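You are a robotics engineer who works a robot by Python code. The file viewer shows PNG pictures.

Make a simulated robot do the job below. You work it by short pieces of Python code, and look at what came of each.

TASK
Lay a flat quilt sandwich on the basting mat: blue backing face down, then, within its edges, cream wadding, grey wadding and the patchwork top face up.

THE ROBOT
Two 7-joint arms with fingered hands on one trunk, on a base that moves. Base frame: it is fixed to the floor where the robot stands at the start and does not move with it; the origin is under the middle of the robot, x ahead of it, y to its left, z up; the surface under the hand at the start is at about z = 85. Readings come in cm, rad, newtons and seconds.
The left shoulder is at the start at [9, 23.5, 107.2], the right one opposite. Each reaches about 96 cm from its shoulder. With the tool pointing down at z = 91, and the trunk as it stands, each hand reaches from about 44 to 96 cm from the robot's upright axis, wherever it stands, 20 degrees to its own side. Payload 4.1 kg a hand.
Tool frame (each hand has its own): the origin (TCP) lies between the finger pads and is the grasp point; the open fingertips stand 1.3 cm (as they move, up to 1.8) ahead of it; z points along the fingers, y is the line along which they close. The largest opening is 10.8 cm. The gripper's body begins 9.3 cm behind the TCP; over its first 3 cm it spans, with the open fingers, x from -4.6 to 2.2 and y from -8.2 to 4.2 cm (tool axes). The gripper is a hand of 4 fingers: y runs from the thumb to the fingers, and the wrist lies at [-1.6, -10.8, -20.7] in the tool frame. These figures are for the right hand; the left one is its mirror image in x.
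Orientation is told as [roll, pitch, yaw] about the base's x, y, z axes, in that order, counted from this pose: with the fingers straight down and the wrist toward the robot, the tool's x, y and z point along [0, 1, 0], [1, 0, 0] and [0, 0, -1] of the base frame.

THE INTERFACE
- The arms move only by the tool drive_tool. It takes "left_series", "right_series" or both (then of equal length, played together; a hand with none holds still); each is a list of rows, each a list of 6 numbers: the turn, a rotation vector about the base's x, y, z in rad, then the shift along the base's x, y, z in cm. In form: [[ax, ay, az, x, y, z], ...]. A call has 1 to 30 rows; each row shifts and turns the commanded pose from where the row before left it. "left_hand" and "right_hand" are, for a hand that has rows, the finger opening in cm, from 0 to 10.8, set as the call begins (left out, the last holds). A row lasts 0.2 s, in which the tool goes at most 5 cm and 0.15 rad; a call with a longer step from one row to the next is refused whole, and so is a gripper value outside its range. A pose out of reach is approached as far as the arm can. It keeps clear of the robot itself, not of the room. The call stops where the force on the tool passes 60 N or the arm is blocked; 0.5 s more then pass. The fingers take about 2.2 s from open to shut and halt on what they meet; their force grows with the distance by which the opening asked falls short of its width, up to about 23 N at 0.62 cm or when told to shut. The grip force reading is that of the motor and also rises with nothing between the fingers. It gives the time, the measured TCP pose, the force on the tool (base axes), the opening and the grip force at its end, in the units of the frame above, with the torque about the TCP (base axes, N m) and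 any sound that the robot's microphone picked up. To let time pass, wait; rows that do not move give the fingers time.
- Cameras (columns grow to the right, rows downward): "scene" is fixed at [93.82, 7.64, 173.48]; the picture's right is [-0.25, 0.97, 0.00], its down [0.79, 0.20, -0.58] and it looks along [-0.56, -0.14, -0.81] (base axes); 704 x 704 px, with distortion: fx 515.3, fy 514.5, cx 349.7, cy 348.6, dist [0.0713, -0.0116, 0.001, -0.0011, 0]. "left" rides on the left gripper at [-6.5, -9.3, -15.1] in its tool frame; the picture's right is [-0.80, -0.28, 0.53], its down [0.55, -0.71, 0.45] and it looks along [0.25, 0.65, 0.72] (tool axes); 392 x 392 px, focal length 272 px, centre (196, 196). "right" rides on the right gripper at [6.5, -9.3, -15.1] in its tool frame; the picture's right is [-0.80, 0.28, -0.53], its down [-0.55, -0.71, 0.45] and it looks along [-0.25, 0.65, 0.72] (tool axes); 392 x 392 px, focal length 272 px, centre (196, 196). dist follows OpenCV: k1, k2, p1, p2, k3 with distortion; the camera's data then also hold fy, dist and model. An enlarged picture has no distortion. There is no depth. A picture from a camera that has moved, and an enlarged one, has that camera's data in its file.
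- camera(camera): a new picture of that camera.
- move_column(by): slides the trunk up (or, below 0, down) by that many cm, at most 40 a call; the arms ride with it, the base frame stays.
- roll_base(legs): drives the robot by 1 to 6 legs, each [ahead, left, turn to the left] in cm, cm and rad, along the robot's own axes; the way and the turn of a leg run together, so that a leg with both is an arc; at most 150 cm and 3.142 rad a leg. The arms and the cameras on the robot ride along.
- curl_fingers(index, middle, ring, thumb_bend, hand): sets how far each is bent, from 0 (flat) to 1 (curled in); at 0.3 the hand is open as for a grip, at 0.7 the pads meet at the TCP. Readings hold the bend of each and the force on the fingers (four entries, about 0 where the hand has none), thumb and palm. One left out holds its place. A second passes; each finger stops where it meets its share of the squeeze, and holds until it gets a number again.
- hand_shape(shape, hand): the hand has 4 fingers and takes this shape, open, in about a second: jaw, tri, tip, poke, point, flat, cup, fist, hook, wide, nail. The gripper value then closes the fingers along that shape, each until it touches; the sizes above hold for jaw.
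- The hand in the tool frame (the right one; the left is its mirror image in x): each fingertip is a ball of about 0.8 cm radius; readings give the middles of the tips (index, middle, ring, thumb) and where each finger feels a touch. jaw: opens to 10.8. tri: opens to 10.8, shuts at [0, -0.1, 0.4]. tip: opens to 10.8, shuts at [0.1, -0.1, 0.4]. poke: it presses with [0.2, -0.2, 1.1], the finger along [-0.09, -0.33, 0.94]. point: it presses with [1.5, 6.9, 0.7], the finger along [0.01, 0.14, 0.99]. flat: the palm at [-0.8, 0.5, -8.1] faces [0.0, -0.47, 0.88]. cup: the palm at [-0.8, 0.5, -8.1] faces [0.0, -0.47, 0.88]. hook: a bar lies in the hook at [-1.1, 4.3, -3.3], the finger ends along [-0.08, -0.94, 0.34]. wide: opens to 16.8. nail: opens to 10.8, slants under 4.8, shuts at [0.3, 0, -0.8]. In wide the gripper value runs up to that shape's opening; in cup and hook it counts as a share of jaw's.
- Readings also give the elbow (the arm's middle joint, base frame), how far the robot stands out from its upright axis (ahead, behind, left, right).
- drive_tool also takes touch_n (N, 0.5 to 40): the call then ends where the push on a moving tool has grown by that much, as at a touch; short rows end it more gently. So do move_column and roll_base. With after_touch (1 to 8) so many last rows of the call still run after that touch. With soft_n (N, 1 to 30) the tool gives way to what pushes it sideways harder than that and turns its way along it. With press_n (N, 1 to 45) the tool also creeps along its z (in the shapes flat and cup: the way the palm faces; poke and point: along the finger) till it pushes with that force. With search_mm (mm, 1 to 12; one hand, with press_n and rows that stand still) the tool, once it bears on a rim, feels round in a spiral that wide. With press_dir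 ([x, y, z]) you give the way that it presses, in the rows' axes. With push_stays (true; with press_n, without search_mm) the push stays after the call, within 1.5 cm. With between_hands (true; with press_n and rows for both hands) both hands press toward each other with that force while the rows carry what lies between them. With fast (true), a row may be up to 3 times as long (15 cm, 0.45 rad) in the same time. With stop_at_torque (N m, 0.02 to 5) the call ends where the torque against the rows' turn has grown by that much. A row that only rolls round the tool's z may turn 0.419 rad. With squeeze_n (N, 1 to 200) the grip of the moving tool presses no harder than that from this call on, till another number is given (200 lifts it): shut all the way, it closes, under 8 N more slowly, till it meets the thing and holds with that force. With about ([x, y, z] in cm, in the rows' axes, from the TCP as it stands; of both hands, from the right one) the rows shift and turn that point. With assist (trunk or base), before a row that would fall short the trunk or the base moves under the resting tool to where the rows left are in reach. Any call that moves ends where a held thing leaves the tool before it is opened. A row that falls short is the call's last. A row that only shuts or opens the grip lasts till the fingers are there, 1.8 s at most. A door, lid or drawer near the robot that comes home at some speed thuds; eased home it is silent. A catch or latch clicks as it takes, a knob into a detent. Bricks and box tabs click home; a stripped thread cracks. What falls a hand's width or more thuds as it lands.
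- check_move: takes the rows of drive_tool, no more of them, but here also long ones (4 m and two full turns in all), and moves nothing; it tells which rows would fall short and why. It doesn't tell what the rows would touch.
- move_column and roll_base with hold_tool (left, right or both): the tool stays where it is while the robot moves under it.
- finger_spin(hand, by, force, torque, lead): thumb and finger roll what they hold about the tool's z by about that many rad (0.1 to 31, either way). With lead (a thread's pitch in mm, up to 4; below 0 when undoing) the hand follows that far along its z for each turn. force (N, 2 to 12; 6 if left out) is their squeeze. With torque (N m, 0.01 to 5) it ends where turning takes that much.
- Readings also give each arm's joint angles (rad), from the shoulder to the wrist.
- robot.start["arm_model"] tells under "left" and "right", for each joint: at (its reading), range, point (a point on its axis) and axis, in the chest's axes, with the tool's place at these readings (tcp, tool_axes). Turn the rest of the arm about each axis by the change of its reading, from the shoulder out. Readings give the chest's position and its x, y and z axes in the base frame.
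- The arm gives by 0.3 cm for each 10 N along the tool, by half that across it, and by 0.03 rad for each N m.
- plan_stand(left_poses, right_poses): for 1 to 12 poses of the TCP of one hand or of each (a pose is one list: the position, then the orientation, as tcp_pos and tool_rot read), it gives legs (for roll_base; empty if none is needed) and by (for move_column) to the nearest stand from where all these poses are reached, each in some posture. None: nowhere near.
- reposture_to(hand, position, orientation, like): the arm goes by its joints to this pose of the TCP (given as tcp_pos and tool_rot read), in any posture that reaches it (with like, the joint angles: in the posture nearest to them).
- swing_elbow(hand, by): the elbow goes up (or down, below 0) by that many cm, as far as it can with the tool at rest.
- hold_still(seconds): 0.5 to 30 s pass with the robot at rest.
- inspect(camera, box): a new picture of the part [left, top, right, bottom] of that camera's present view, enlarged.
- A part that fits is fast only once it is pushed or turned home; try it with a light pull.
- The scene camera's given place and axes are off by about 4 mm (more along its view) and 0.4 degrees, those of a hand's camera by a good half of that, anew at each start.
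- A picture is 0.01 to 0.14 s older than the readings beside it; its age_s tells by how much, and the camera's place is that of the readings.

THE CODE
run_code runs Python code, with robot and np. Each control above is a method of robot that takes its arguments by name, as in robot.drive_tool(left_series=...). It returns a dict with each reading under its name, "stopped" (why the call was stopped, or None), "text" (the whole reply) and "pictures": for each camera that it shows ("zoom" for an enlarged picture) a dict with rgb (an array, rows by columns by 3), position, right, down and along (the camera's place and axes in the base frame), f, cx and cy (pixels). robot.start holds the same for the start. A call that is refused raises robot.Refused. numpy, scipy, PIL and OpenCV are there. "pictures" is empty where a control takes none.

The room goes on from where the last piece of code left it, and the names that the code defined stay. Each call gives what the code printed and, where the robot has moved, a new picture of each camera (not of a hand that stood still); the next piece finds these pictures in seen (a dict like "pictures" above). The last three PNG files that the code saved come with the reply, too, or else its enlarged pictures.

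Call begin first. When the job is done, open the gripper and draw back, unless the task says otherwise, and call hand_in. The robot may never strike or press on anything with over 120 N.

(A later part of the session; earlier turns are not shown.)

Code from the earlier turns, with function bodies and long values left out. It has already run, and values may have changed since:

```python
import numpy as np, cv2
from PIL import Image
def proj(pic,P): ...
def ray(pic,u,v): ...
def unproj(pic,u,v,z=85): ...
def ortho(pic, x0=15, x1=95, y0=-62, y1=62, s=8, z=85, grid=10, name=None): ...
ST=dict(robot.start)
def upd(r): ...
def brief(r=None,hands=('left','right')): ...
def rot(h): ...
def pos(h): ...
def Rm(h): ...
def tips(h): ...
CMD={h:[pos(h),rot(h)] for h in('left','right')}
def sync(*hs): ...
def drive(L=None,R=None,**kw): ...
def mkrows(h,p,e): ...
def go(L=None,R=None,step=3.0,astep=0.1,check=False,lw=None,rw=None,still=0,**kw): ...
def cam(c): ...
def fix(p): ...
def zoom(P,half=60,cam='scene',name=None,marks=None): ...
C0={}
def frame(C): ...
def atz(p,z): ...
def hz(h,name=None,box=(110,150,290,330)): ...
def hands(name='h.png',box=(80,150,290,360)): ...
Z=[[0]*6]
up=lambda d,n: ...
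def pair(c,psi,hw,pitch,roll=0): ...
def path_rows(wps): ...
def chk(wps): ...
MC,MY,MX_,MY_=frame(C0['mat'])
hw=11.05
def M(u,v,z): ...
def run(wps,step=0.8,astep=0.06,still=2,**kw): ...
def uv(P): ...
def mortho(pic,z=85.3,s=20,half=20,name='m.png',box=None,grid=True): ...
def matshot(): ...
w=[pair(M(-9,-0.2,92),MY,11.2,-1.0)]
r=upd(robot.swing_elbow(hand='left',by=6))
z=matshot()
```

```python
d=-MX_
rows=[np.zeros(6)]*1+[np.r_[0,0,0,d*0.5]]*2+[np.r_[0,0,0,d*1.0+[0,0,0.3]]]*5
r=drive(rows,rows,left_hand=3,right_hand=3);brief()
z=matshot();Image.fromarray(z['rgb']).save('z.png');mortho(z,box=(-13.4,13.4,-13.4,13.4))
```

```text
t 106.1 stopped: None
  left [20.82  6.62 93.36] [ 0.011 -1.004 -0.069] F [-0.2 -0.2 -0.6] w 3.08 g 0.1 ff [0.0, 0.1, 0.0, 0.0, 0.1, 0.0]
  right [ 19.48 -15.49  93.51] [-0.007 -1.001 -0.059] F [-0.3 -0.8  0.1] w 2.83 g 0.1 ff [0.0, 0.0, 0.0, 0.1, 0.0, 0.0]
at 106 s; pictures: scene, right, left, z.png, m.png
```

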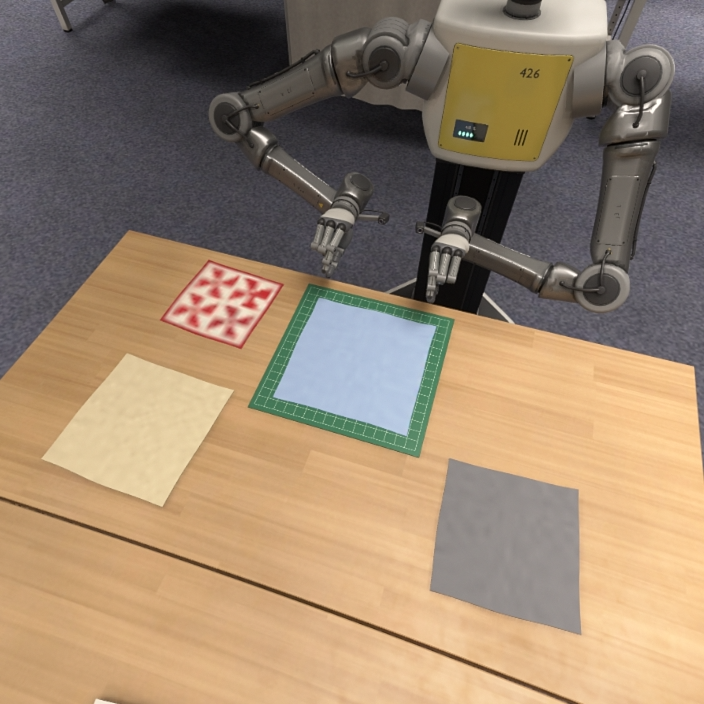

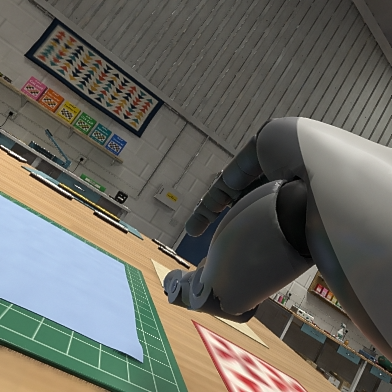

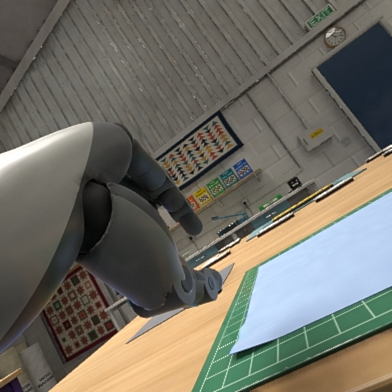

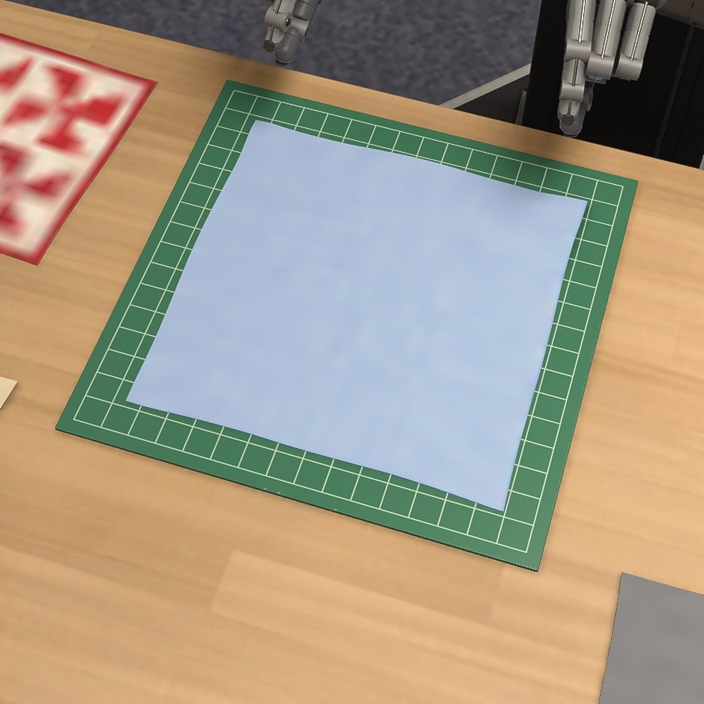

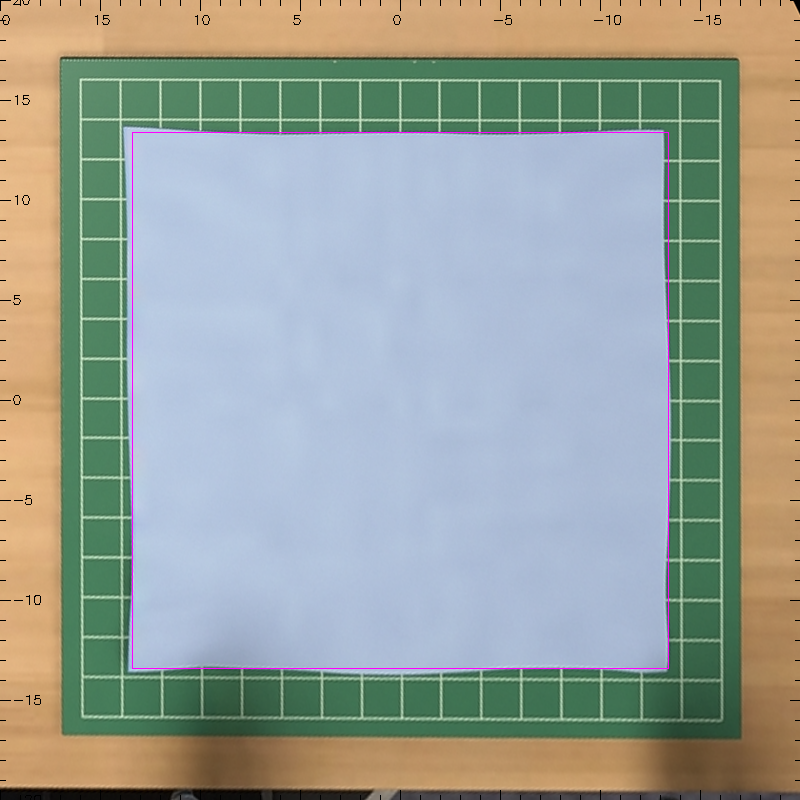

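```python
a=robot.inspect(camera='left',box=[215,240,365,390])['pictures']['zoom'];b=robot.inspect(camera='right',box=[30,240,180,390])['pictures']['zoom']
Image.fromarray(np.hstack([a['rgb'],b['rgb']])).save('h.png')
BLUE=matshot()
```

```text
at 106 s; pictures: h.png
```

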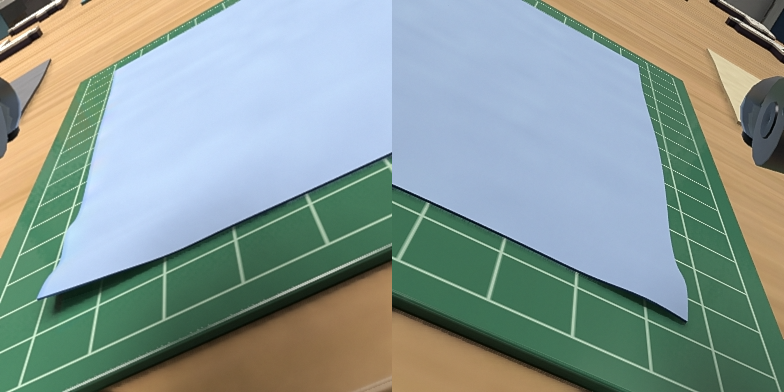

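```python
run([pair(M(-10,0,101),MY,11.2,-0.7),pair(M(0,0,103),MY,11.2,0)],step=2,astep=0.1);brief()
r=upd(robot.roll_base(legs=[[0,-34,0]]));sync();brief();print(ST['robot x, y, heading'])
c,cyaw,ex,ey=frame(C0['cream'])
nm=(C0['cream'][0]+C0['cream'][1])/2
chw=10.2
w=[pair(atz(nm+3.4*ex,95),cyaw,chw,0),pair(atz(nm+3.4*ex,88.3),cyaw,chw,0)]
print(chk(w+[pair(atz(nm+12*ex,112),cyaw,chw,0),pair(M(12,0,112),MY,chw,0),pair(M(-9,0,87.5),MY,chw,0)]))
run(w[:1],step=2.5,left_hand=4,right_hand=4);run(w[1:],step=1.2,still=3);brief()
a,b=hands('h.png',box=(40,130,300,390))
def handortho(a,b,z,marks,name='o.png',half=7,s=40):
    ims=[]
    for pic,h in((a,'left'),(b,'right')):
        p=pos(h);x0=round(p[0])-half;y0=round(p[1])-half
        ortho(pic,x0,x0+2*half,y0,y0+2*half,s=s,z=z,grid=1,name='tmp_o.jpg')
        im=np.array(Image.open('tmp_o.jpg'))
        for t in tips(h)[[0,3]]: cv2.circle(im,(int((y0+2*half-t[1])*s),int((x0+2*half-t[0])*s)),5,(255,0,255),-1)
        for t in marks: cv2.circle(im,(int((y0+2*half-t[1])*s),int((x0+2*half-t[0])*s)),5,(0,0,255),-1)
        ims.append(im)
    Image.fromarray(np.hstack(ims)).save(name)
handortho(a,b,85.4,C0['cream'])
```

```text
t 107.4 stopped: None
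  left [24.81  6.51 99.43] [ 0.01  -0.757 -0.067] F [-0.3 -0.1  0.3] w 3.08 g 0.1 ff [0.1, 0.0, 0.0, 0.0, 0.0, 0.1]
  right [ 22.93 -15.7   98.02] [ 0.002 -0.81  -0.059] F [ 0.2  0.4 -0.5] w 2.83 g 0.0 ff [0.0, 0.0, 0.0, 0.1, 0.0, 0.0]
t 110.3 stopped: None
  left [ 24.75 -27.79  99.46] [ 0.005 -0.76  -0.073] F [-0.5 -0.8 -0.7] w 3.08 g 0.0 ff [0.1, 0.1, 0.1, 0.0, 0.0, 0.0]
  right [ 22.76 -50.02  98.18] [ 0.002 -0.816 -0.067] F [-0.2  0.4 -0.2] w 2.83 g 0.0 ff [0.0, 0.0, 0.1, 0.1, 0.1, 0.0]
[-24.44, -21.93, -0.008]
every row is in reach
left fingertips at the last pose, as now bent (base frame): [[29.0, 5.6, 87.1], [26.4, 6.7, 92.6], [26.1, 8.5, 93.5], [24.5, 6.0, 87.2]]
right fingertips at the last pose, as now bent (base frame): [[27.5, -14.7, 87.0], [24.9, -15.4, 92.6], [24.4, -17.2, 93.5], [23.0, -14.5, 87.2]]
t 115.7 stopped: None
  left [ 51.24 -29.47  88.34] [ 0.007 -0.003 -0.128] F [-0.3  0.1  0.3] w 3.99 g 0.0 ff [0.0, 0.0, 0.1, 0.0, 0.1, 0.1]
  right [ 48.31 -49.58  88.15] [ 0.    -0.002 -0.123] F [ 0.  -0.1 -0.2] w 4.13 g 0.0 ff [0.1, 0.0, 0.1, 0.0, 0.0, 0.0]
at 116 s; pictures: scene, right, left, h.png, o.png
```

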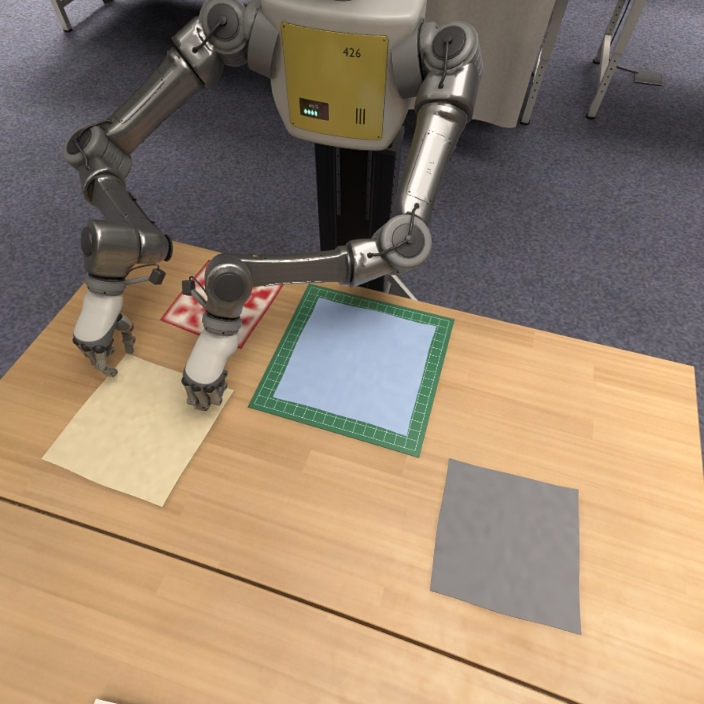

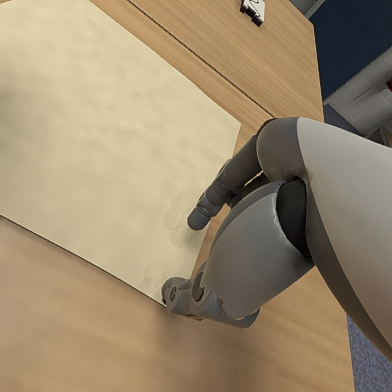

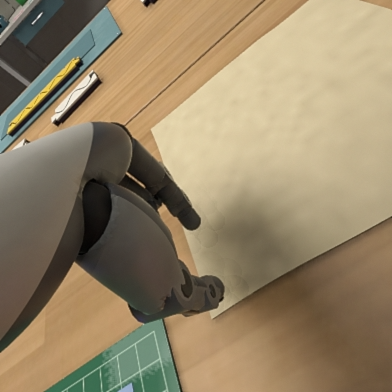

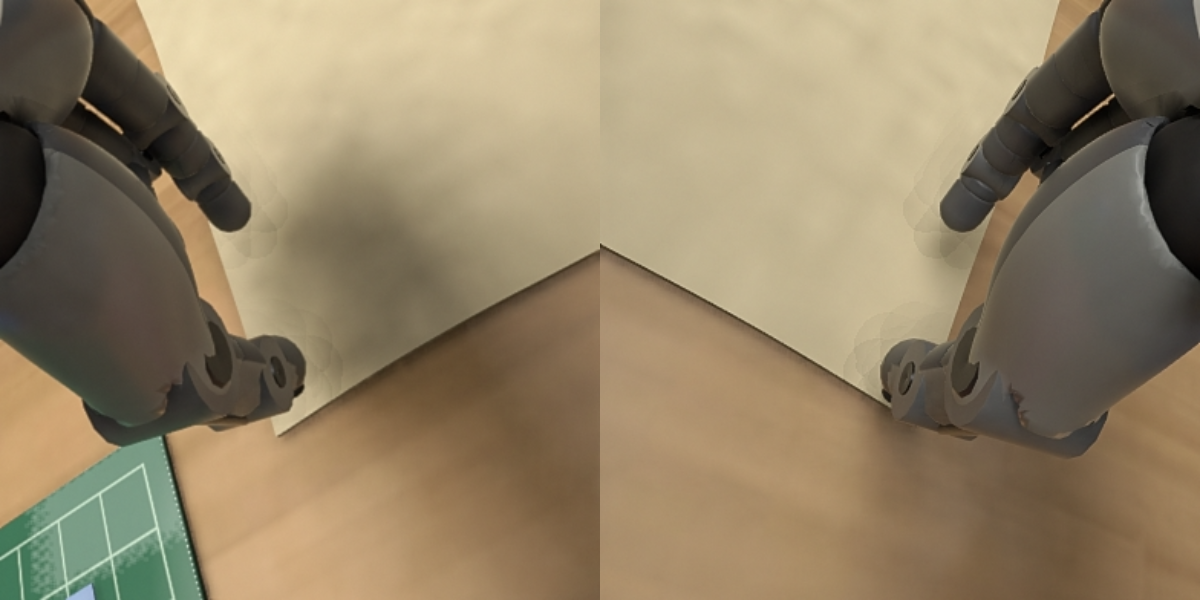

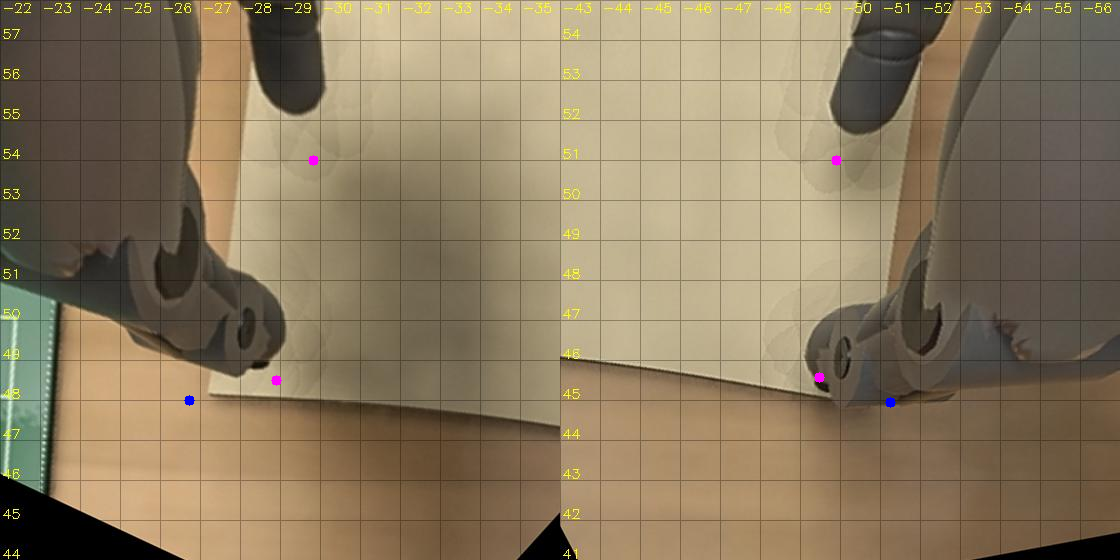

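```python
_drive=drive
def drive(L=None,R=None,**kw):
    r=_drive(L,R,**kw)
    for h,rows in(('left',L),('right',R)):
        if rows is None: continue
        if np.linalg.norm(pos(h)-CMD[h][0])>1.0 or (rot(h)*CMD[h][1].inv()).magnitude()>0.05:
            print('DEVIATION',h,pos(h),CMD[h][0]);print('\n'.join(r['text'].split('\n')[-4:]));sync(h);r['stopped']=r['stopped'] or 'short';ST['stopped']=r['stopped']
    return r
run([pair(atz(nm+3.7*ex,87.3),cyaw,chw-0.1,0)],step=0.4,still=2);brief()
r=drive(Z*6,Z*6,press_n=2,squeeze_n=3);brief()
hands('h0.png')
def pinch(both=('left','right'),press=2,sq=3,n=8):
    a=dict(press_n=press,squeeze_n=sq)
    for h in both:a[h+'_hand']=0
    for i in range(n):
        r=drive(Z*2 if 'left' in both else None,Z*2 if 'right' in both else None,**a)
        a=dict(press_n=press)
        print([(ST[h+'_width'],ST[h+'_gripper_force'],round(pos(h)[2],2),ST[h+'_contact_force'][2]) for h in both])
        if r['stopped'] or all(ST[h+'_gripper_force']>0.7*sq for h in both):break
    brief();print([ST[h+'_fingertips'] for h in both])
if not r['stopped']: pinch()
hands('h1.png')
```

```text
t 116.8 stopped: None
  left [ 51.49 -29.48  87.3 ] [ 0.007 -0.003 -0.128] F [ 0.5 -0.2 -0.7] w 3.99 g 0.0 ff [0.0, 0.1, 0.0, 0.0, 0.0, 0.0]
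  right [ 48.57 -49.54  87.24] [ 0.    -0.002 -0.123] F [ 0.3 -0.3 -0.5] w 4.13 g 0.1 ff [0.0, 0.1, 0.0, 0.0, 0.0, 0.0]
t 118.3 stopped: None
  left [ 51.42 -29.54  86.88] [ 0.007 -0.003 -0.128] F [ 0.2 -0.2  0. ] w 3.99 g 0.0 ff [0.1, 0.1, 0.0, 0.0, 0.1, 0.0]
  right [ 48.65 -49.6   86.82] [ 0.    -0.002 -0.123] F [-0.8 -0.7 -0.2] w 4.13 g 0.1 ff [0.0, 0.0, 0.1, 0.0, 0.1, 0.0]
[(0.0, 2.6, np.float64(86.6), 0.5), (0.0, 3.5, np.float64(86.55), 2.3)]
t 123.7 stopped: None
  left [ 51.42 -29.57  86.6 ] [ 0.007 -0.003 -0.128] F [-0.2  0.2  0.5] w 0.0 g 2.6 ff [0.1, 0.0, 0.1, 0.0, 0.0, 0.0]
  right [ 48.68 -49.52  86.55] [ 0.    -0.002 -0.123] F [-0.1 -0.1  2.3] w 0.0 g 3.5 ff [0.0, 0.1, 0.0, 0.0, 0.1, 0.0]
[[[-0.18, 0.29, 0.38], [0.88, -0.37, -5.67], [2.72, -0.78, -6.52], [-0.1, -0.94, 0.4]], [[0.22, 0.38, 0.39], [-0.86, -0.4, -5.65], [-2.63, -0.67, -6.52], [0.09, -0.81, 0.35]]]
at 124 s; pictures: scene, right, left, h0.png, h1.png
```

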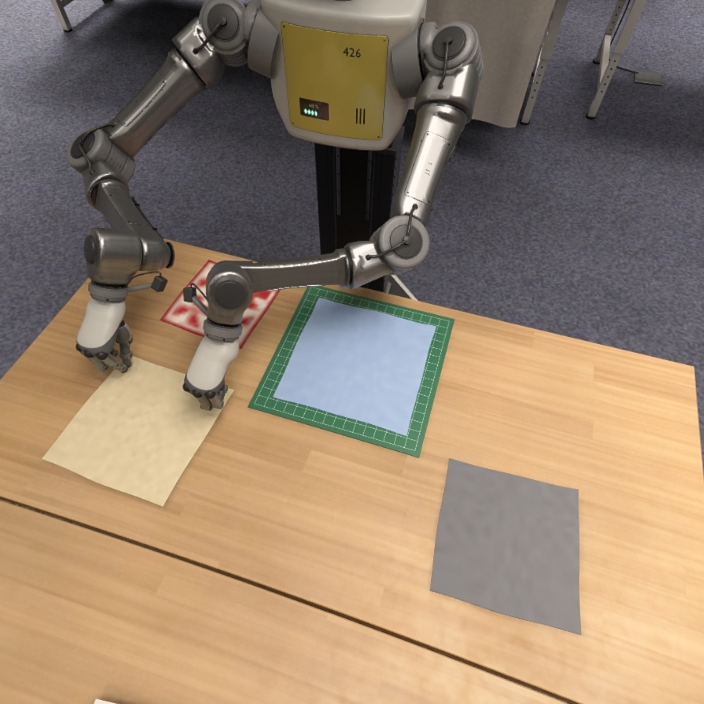

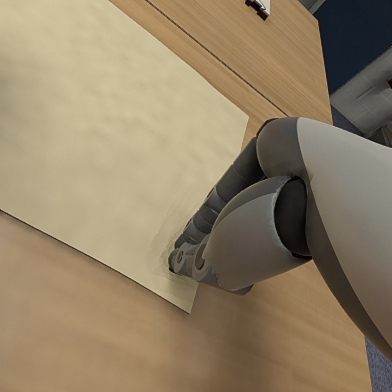

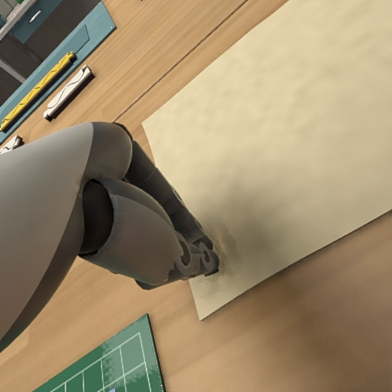

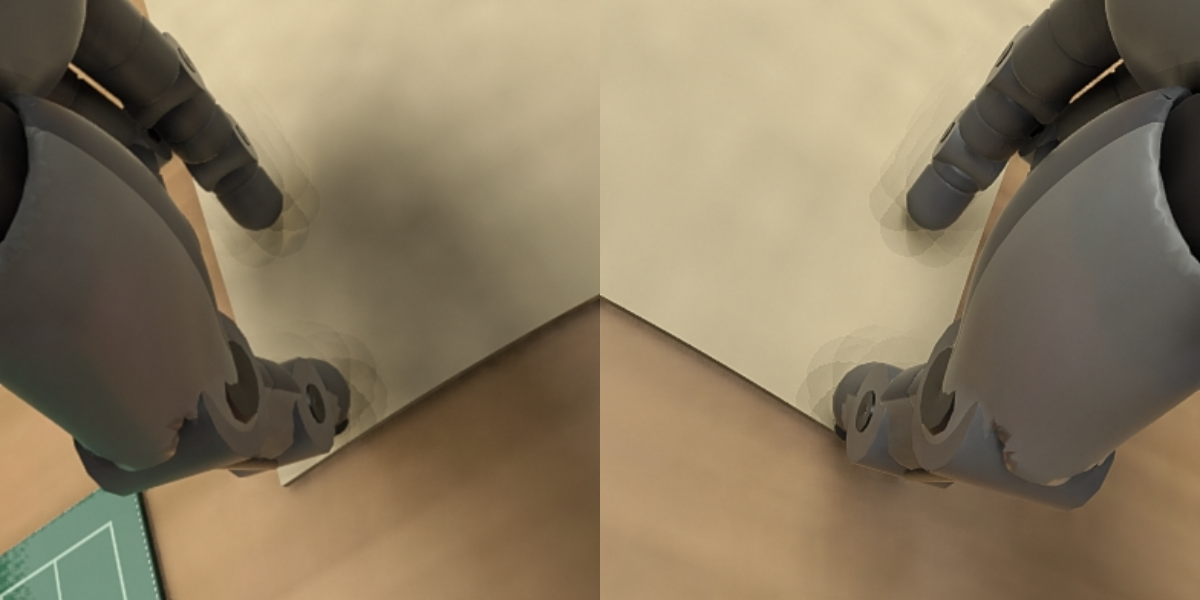

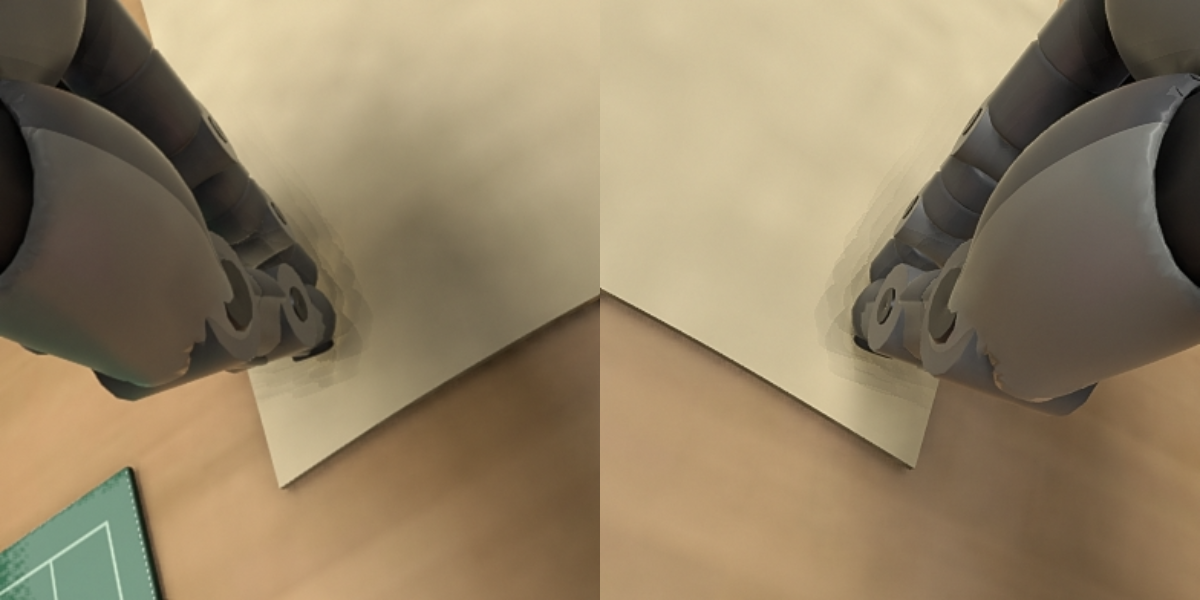

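```python
drive(up(0.4,2),up(0.4,2))
drive(Z*3,Z*3,left_hand=3.5,right_hand=3.5)
run([pair(atz(nm+3.5*ex,86.75),cyaw,chw-0.1,0)],step=0.3,still=2);brief()
def settle(both=('left','right'),press=2.5,n=6):
    for i in range(n):
        r=drive(Z*4 if 'left' in both else None,Z*4 if 'right' in both else None,press_n=press,squeeze_n=3)
        f=[r[h+'_mean force'][2] for h in both];print(f,[round(pos(h)[2],2) for h in both])
        if r['stopped'] or min(f)>0.6*press: break
    return r
r=settle()
hands('h0.png')
if not r['stopped']: pinch(press=2.5)
hands('h1.png')
```

```text
t 129.7 stopped: None
  left [ 51.29 -29.43  86.69] [-0.005  0.005 -0.12 ] F [ 0.1  0.5 -0.3] w 3.47 g 0.0 ff [0.0, 0.1, 0.0, 0.0, 0.0, 0.0]
  right [ 48.52 -49.44  86.62] [ 0.    -0.002 -0.123] F [-0.4 -0.4 -0.6] w 3.43 g 0.1 ff [0.0, 0.1, 0.1, 0.1, 0.0, 0.0]
[1.13, 1.65] [np.float64(86.51), np.float64(86.39)]
[2.98, 2.62] [np.float64(86.53), np.float64(86.4)]
[(2.36, 3.7, np.float64(86.49), 0.7), (2.65, 2.8, np.float64(86.38), 2.7)]
t 133.4 stopped: None
  left [ 51.21 -29.43  86.49] [-0.005  0.005 -0.12 ] F [0.  1.1 0.7] w 2.36 g 3.7 ff [0.1, 0.1, 0.1, 0.1, 0.0, 0.0]
  right [ 48.58 -49.42  86.38] [ 0.    -0.003 -0.123] F [ 0.4 -0.4  2.7] w 2.65 g 2.8 ff [0.0, 0.1, 0.0, 0.0, 0.0, 0.0]
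[[[-0.03, 1.61, 0.5], [0.94, -0.36, -5.71], [2.66, -0.71, -6.59], [0.02, -1.52, 0.19]], [[-0.01, 1.98, 0.35], [-0.95, -0.43, -5.72], [-2.71, -0.7, -6.63], [-0.13, -1.89, 0.36]]]
at 134 s; pictures: scene, right, left, h0.png, h1.png
```

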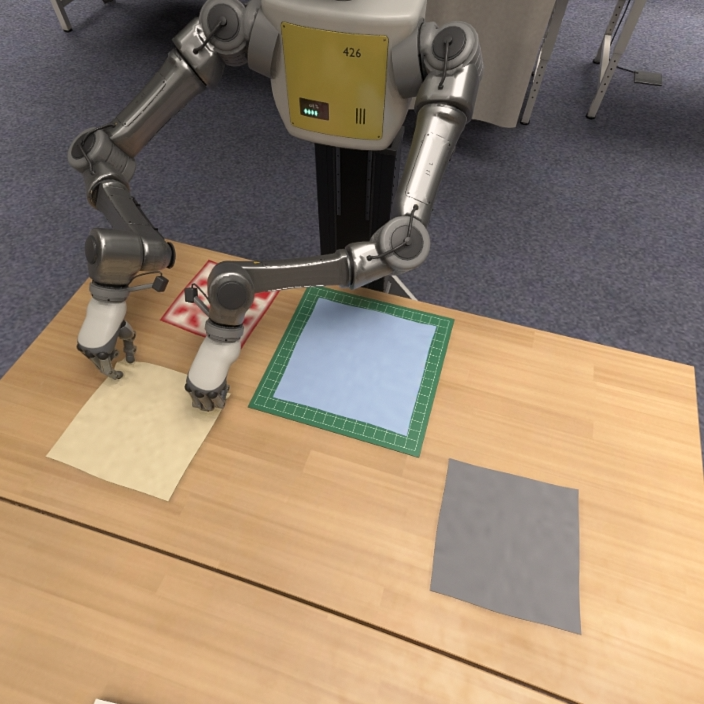

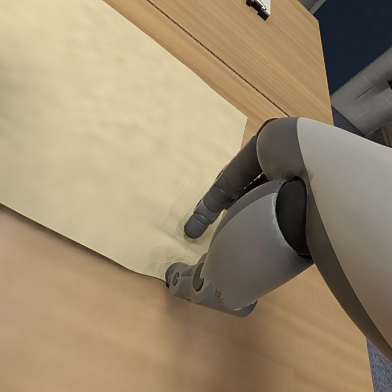

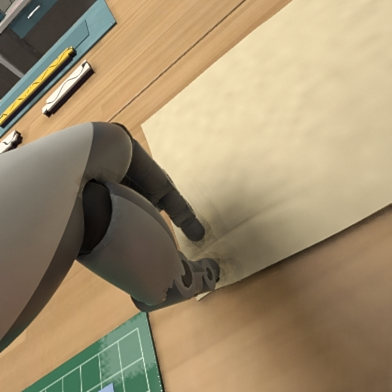

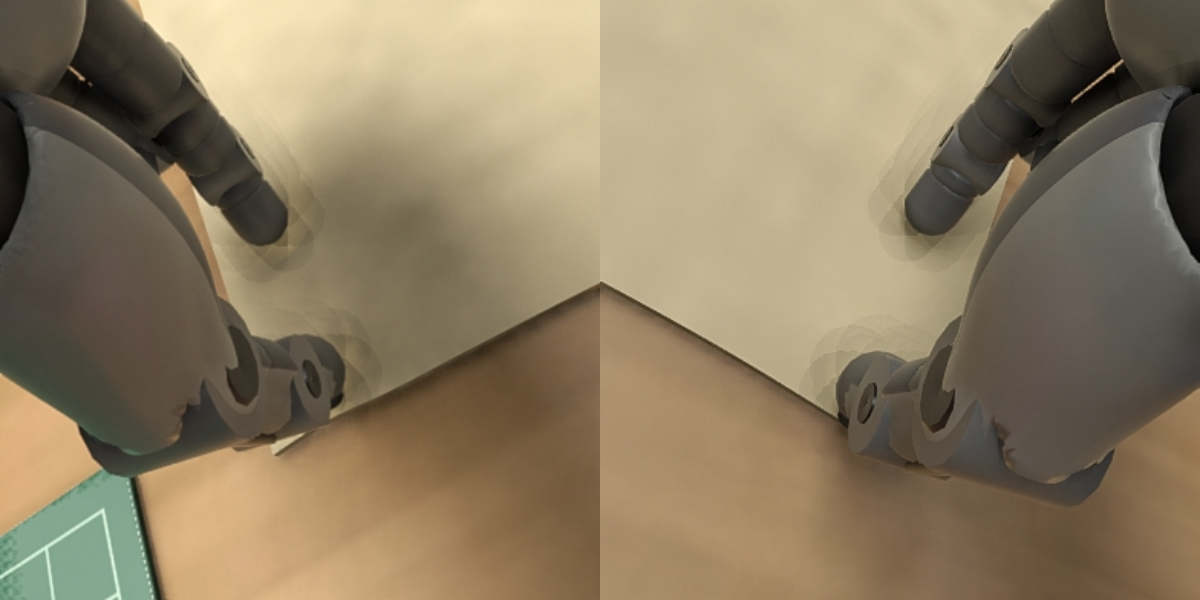

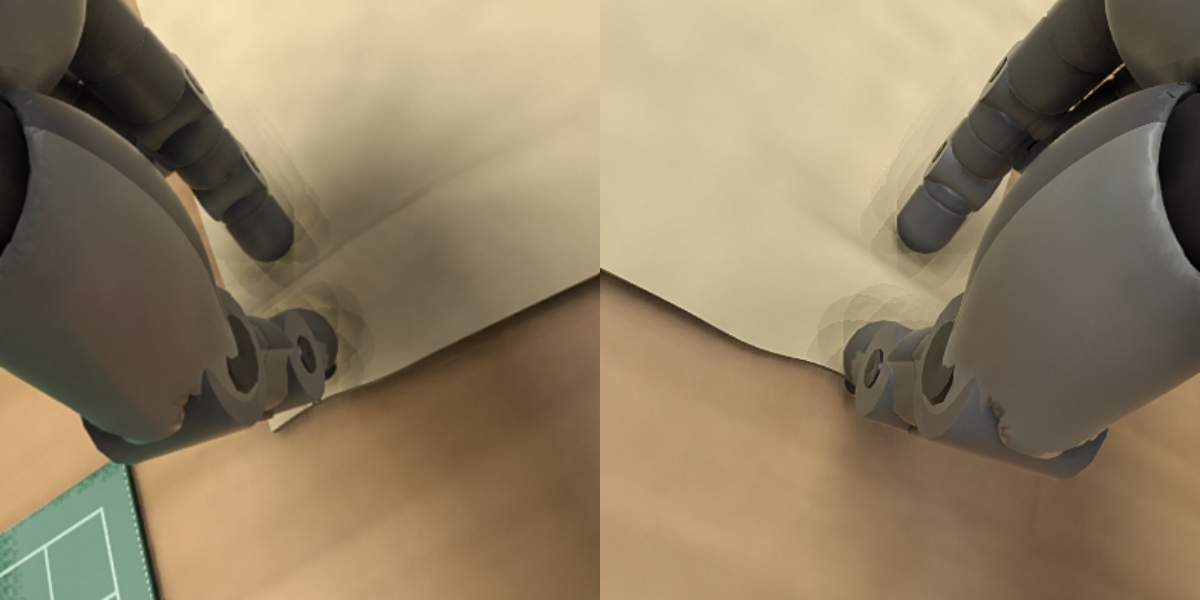

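```python
def cont(press=2,n=3,both=('left','right'),**kw):
    for i in range(n):
        r=drive(Z*3 if 'left' in both else None,Z*3 if 'right' in both else None,press_n=press,**kw)
        print([(ST[h+'_width'],ST[h+'_gripper_force'],float(round(pos(h)[2],2)),r[h+'_mean force'][2]) for h in both])
        if r['stopped'] or all(ST[h+'_width']<0.3 for h in both):break
    print([[ST[h+'_fingertips'][i] for i in(0,3)] for h in both])
cont(press=1.8,n=2)
hands('h1.png')
```

```text
[(2.08, 3.3, 86.49, 2.08), (2.3, 3.0, 86.37, 2.23)]
[(2.08, 3.2, 86.5, 1.07), (2.2, 3.1, 86.34, 1.5)]
[[[-0.06, 1.51, 0.28], [0.03, -1.45, 0.25]], [[0.14, 1.57, 0.22], [0.04, -1.41, 0.16]]]
at 136 s; pictures: scene, right, h1.png
```

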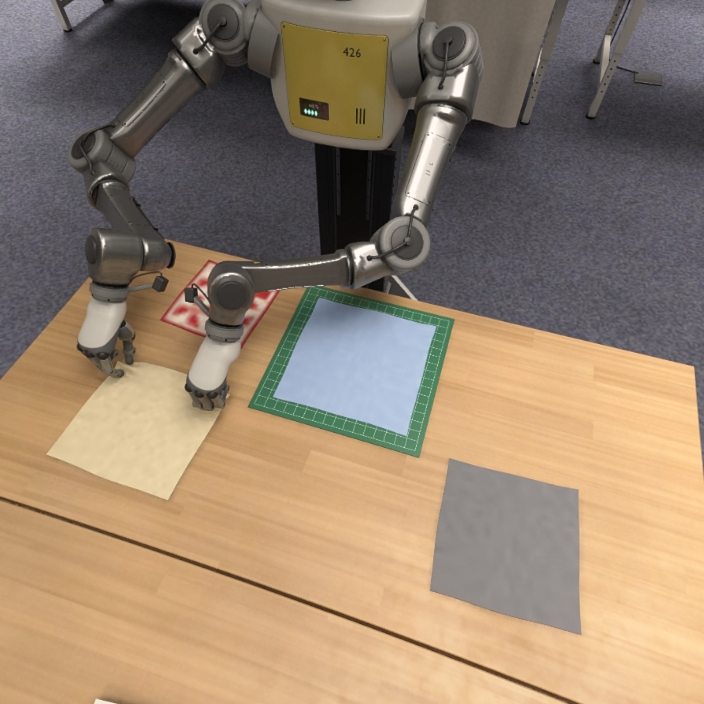

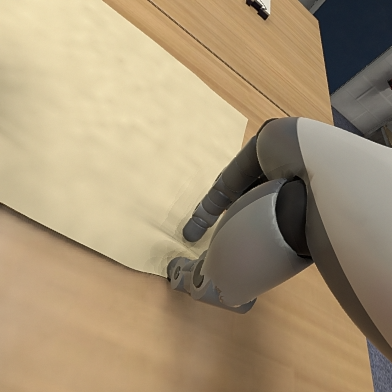

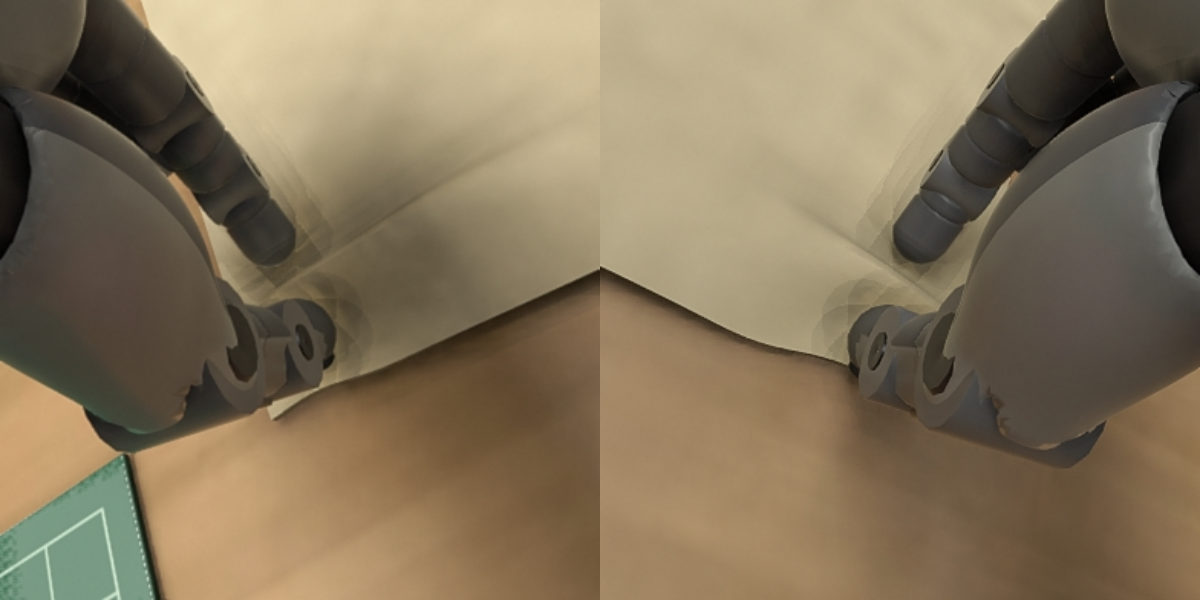

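```python
cont(press=1.8,n=1,squeeze_n=5,left_hand=0,right_hand=0)
if not ST['stopped']: cont(press=1.8,n=2)
hands('h1.png')
```

```text
[(1.27, 4.7, 86.46, 1.56), (1.48, 4.9, 86.38, 1.68)]
[[[-0.18, 1.08, 0.33], [-0.07, -1.09, 0.2]], [[0.1, 1.21, 0.24], [0.14, -0.99, 0.23]]]
[(1.27, 5.4, 86.44, 2.31), (1.27, 4.4, 86.36, 2.35)]
[(1.28, 5.2, 86.47, 1.25), (1.18, 4.9, 86.39, 1.83)]
[[[-0.21, 1.0, 0.27], [-0.05, -0.94, 0.21]], [[0.22, 1.08, 0.28], [0.12, -0.78, 0.19]]]
at 139 s; pictures: scene, right, left, h1.png
```

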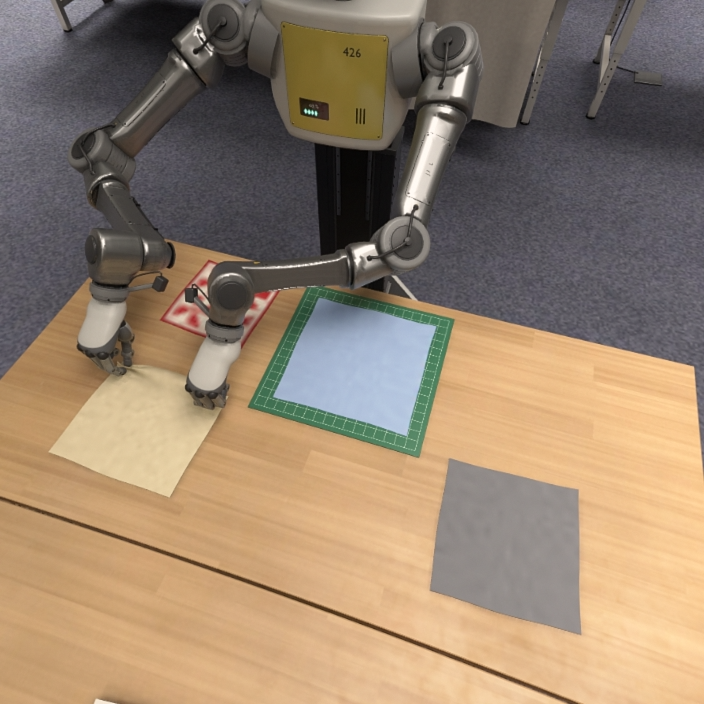

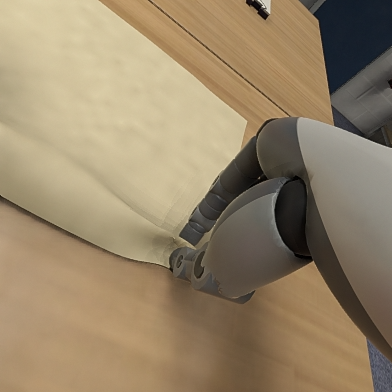

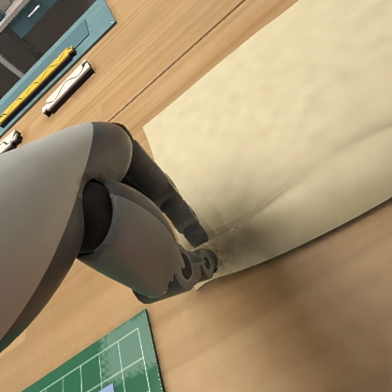

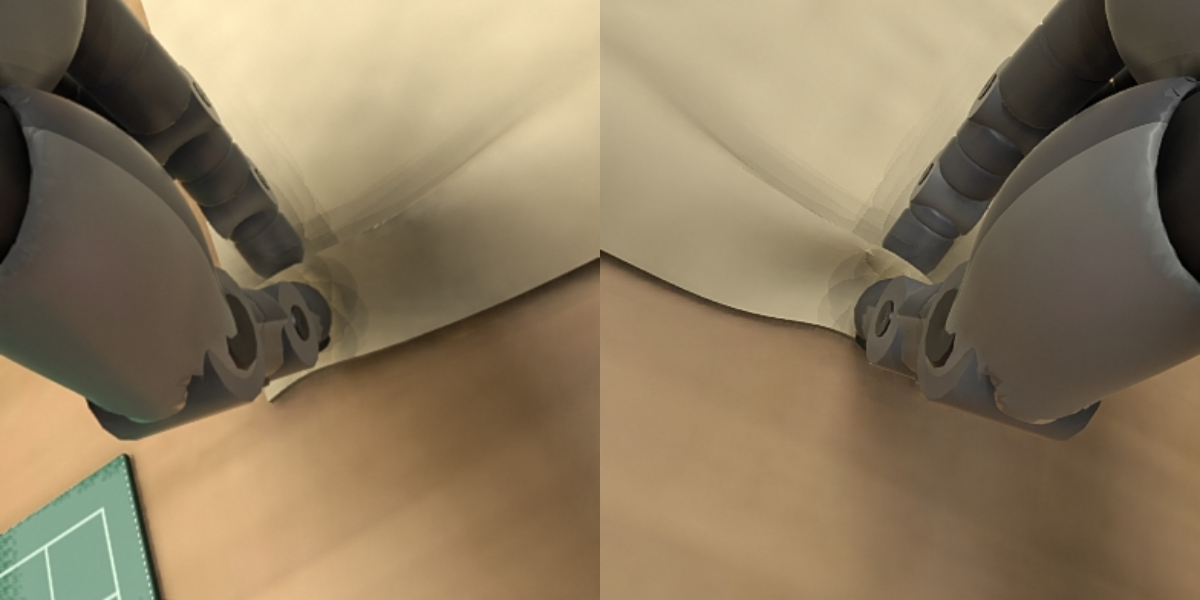

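```python
rows=up(0.15,4)+[np.r_[0,0,0,0.15*ex+[0,0,0.5]]]*6+Z*2
r=drive(rows,rows);brief();print([[ST[h+'_fingertips'][i] for i in(0,3)] for h in('left','right')])
hands('h1.png')
z=zoom(atz(c,88),half=110,name='z.png')
```

```text
t 141.9 stopped: None
  left [ 52.13 -29.42  89.97] [-0.005  0.005 -0.12 ] F [ 0.6 -0.1 -0.3] w 1.14 g 5.2 ff [0.0, 0.1, 0.0, 0.0, 0.0, 0.0]
  right [ 49.45 -49.57  90.01] [ 0.    -0.002 -0.123] F [1.  0.7 0.2] w 1.18 g 4.9 ff [0.0, 0.1, 0.0, 0.0, 0.0, 0.0]
[[[-0.21, 1.0, 0.27], [-0.19, -0.91, 0.16]], [[0.22, 1.08, 0.28], [0.12, -0.78, 0.19]]]
at 142 s; pictures: scene, right, left, h1.png, z.png
```

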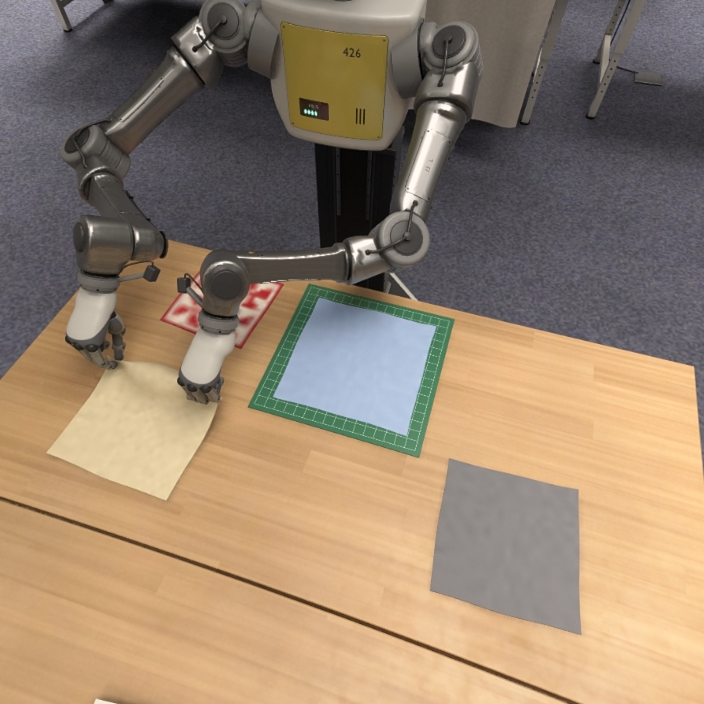

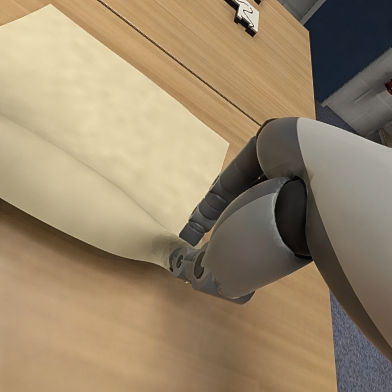

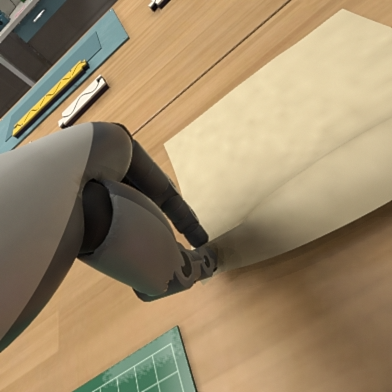

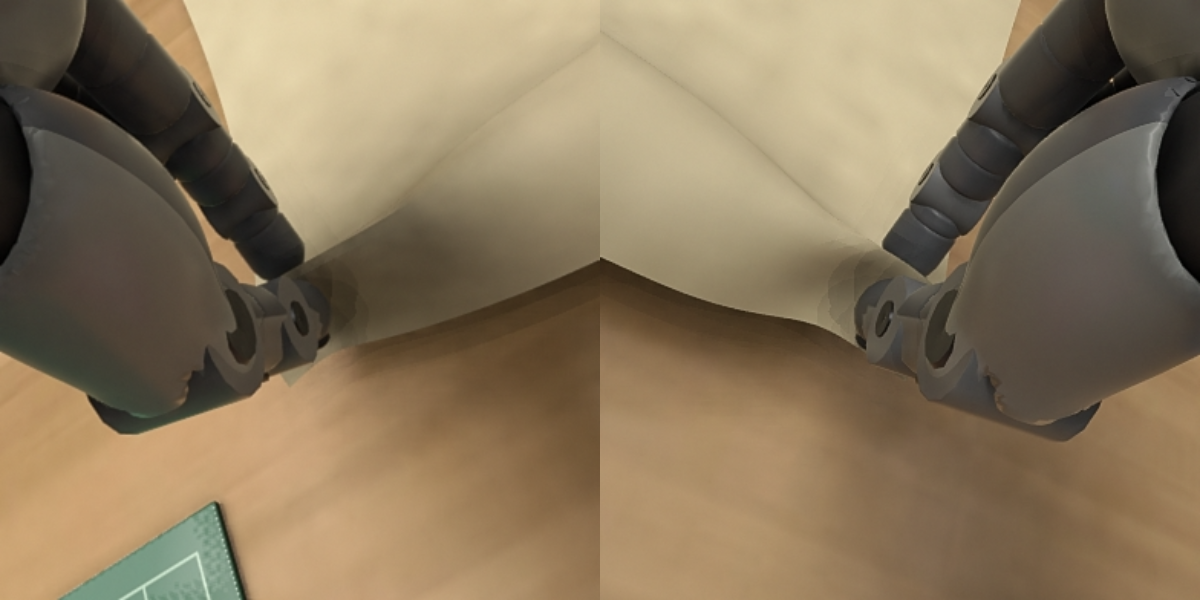

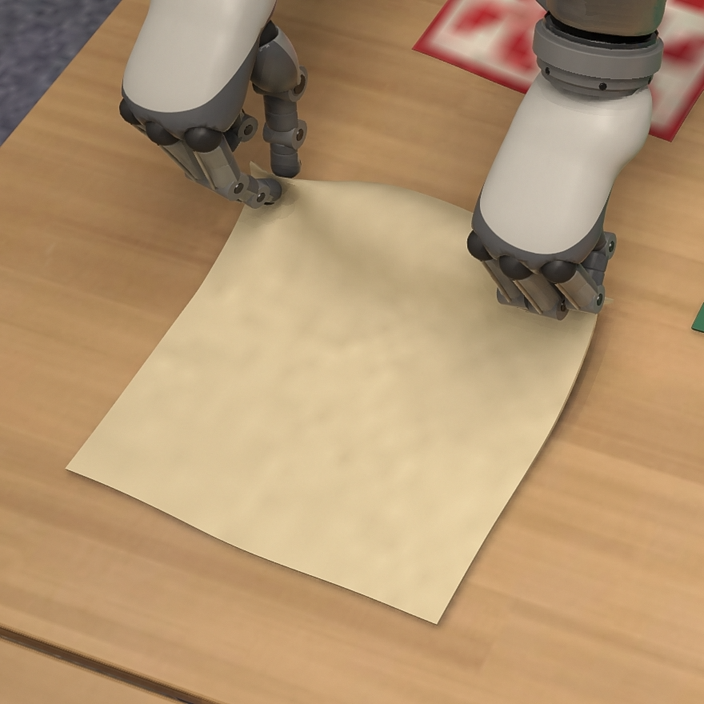

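```python
chw=np.linalg.norm((pos('left')-pos('right'))[:2])/2-0.05;print(chw)
w=[pair(atz(nm+9*ex,100),cyaw,chw,0),pair(atz(nm+10*ex,111),cyaw,chw,0)]
r=run(w,step=1.0);brief()
z=zoom(atz(c,98),half=130,name='z0.png')
if not r['stopped']:
    r=run([pair(M(11,0.1,111),MY,chw,0)],step=1.5,still=4);brief()
z=zoom(M(10,0,97),half=150,name='z.png')
```

```text
10.11372102135827
t 147.7 stopped: None
  left [ 57.7  -30.14 110.91] [ 0.    -0.005 -0.128] F [ 0.8 -0.5  0.2] w 1.14 g 5.3 ff [0.0, 0.0, 0.0, 0.0, 0.0, 0.0]
  right [ 54.99 -50.24 110.98] [-0.001  0.003 -0.124] F [ 0.4 -0.1 -0.1] w 1.18 g 4.8 ff [0.1, 0.0, 0.0, 0.0, 0.0, 0.0]
t 155.1 stopped: None
  left [ 46.35   4.56 111.03] [ 0.002 -0.005 -0.066] F [-0.6 -0.2 -0.8] w 1.14 g 5.3 ff [0.0, 0.1, 0.0, 0.1, 0.0, 0.0]
  right [ 45.32 -15.27 110.85] [ 0.     0.006 -0.06 ] F [ 0.2 -0.3 -0.5] w 1.19 g 5.7 ff [0.0, 0.0, 0.0, 0.1, 0.1, 0.0]
at 155 s; pictures: scene, right, left, z0.png, z.png
```

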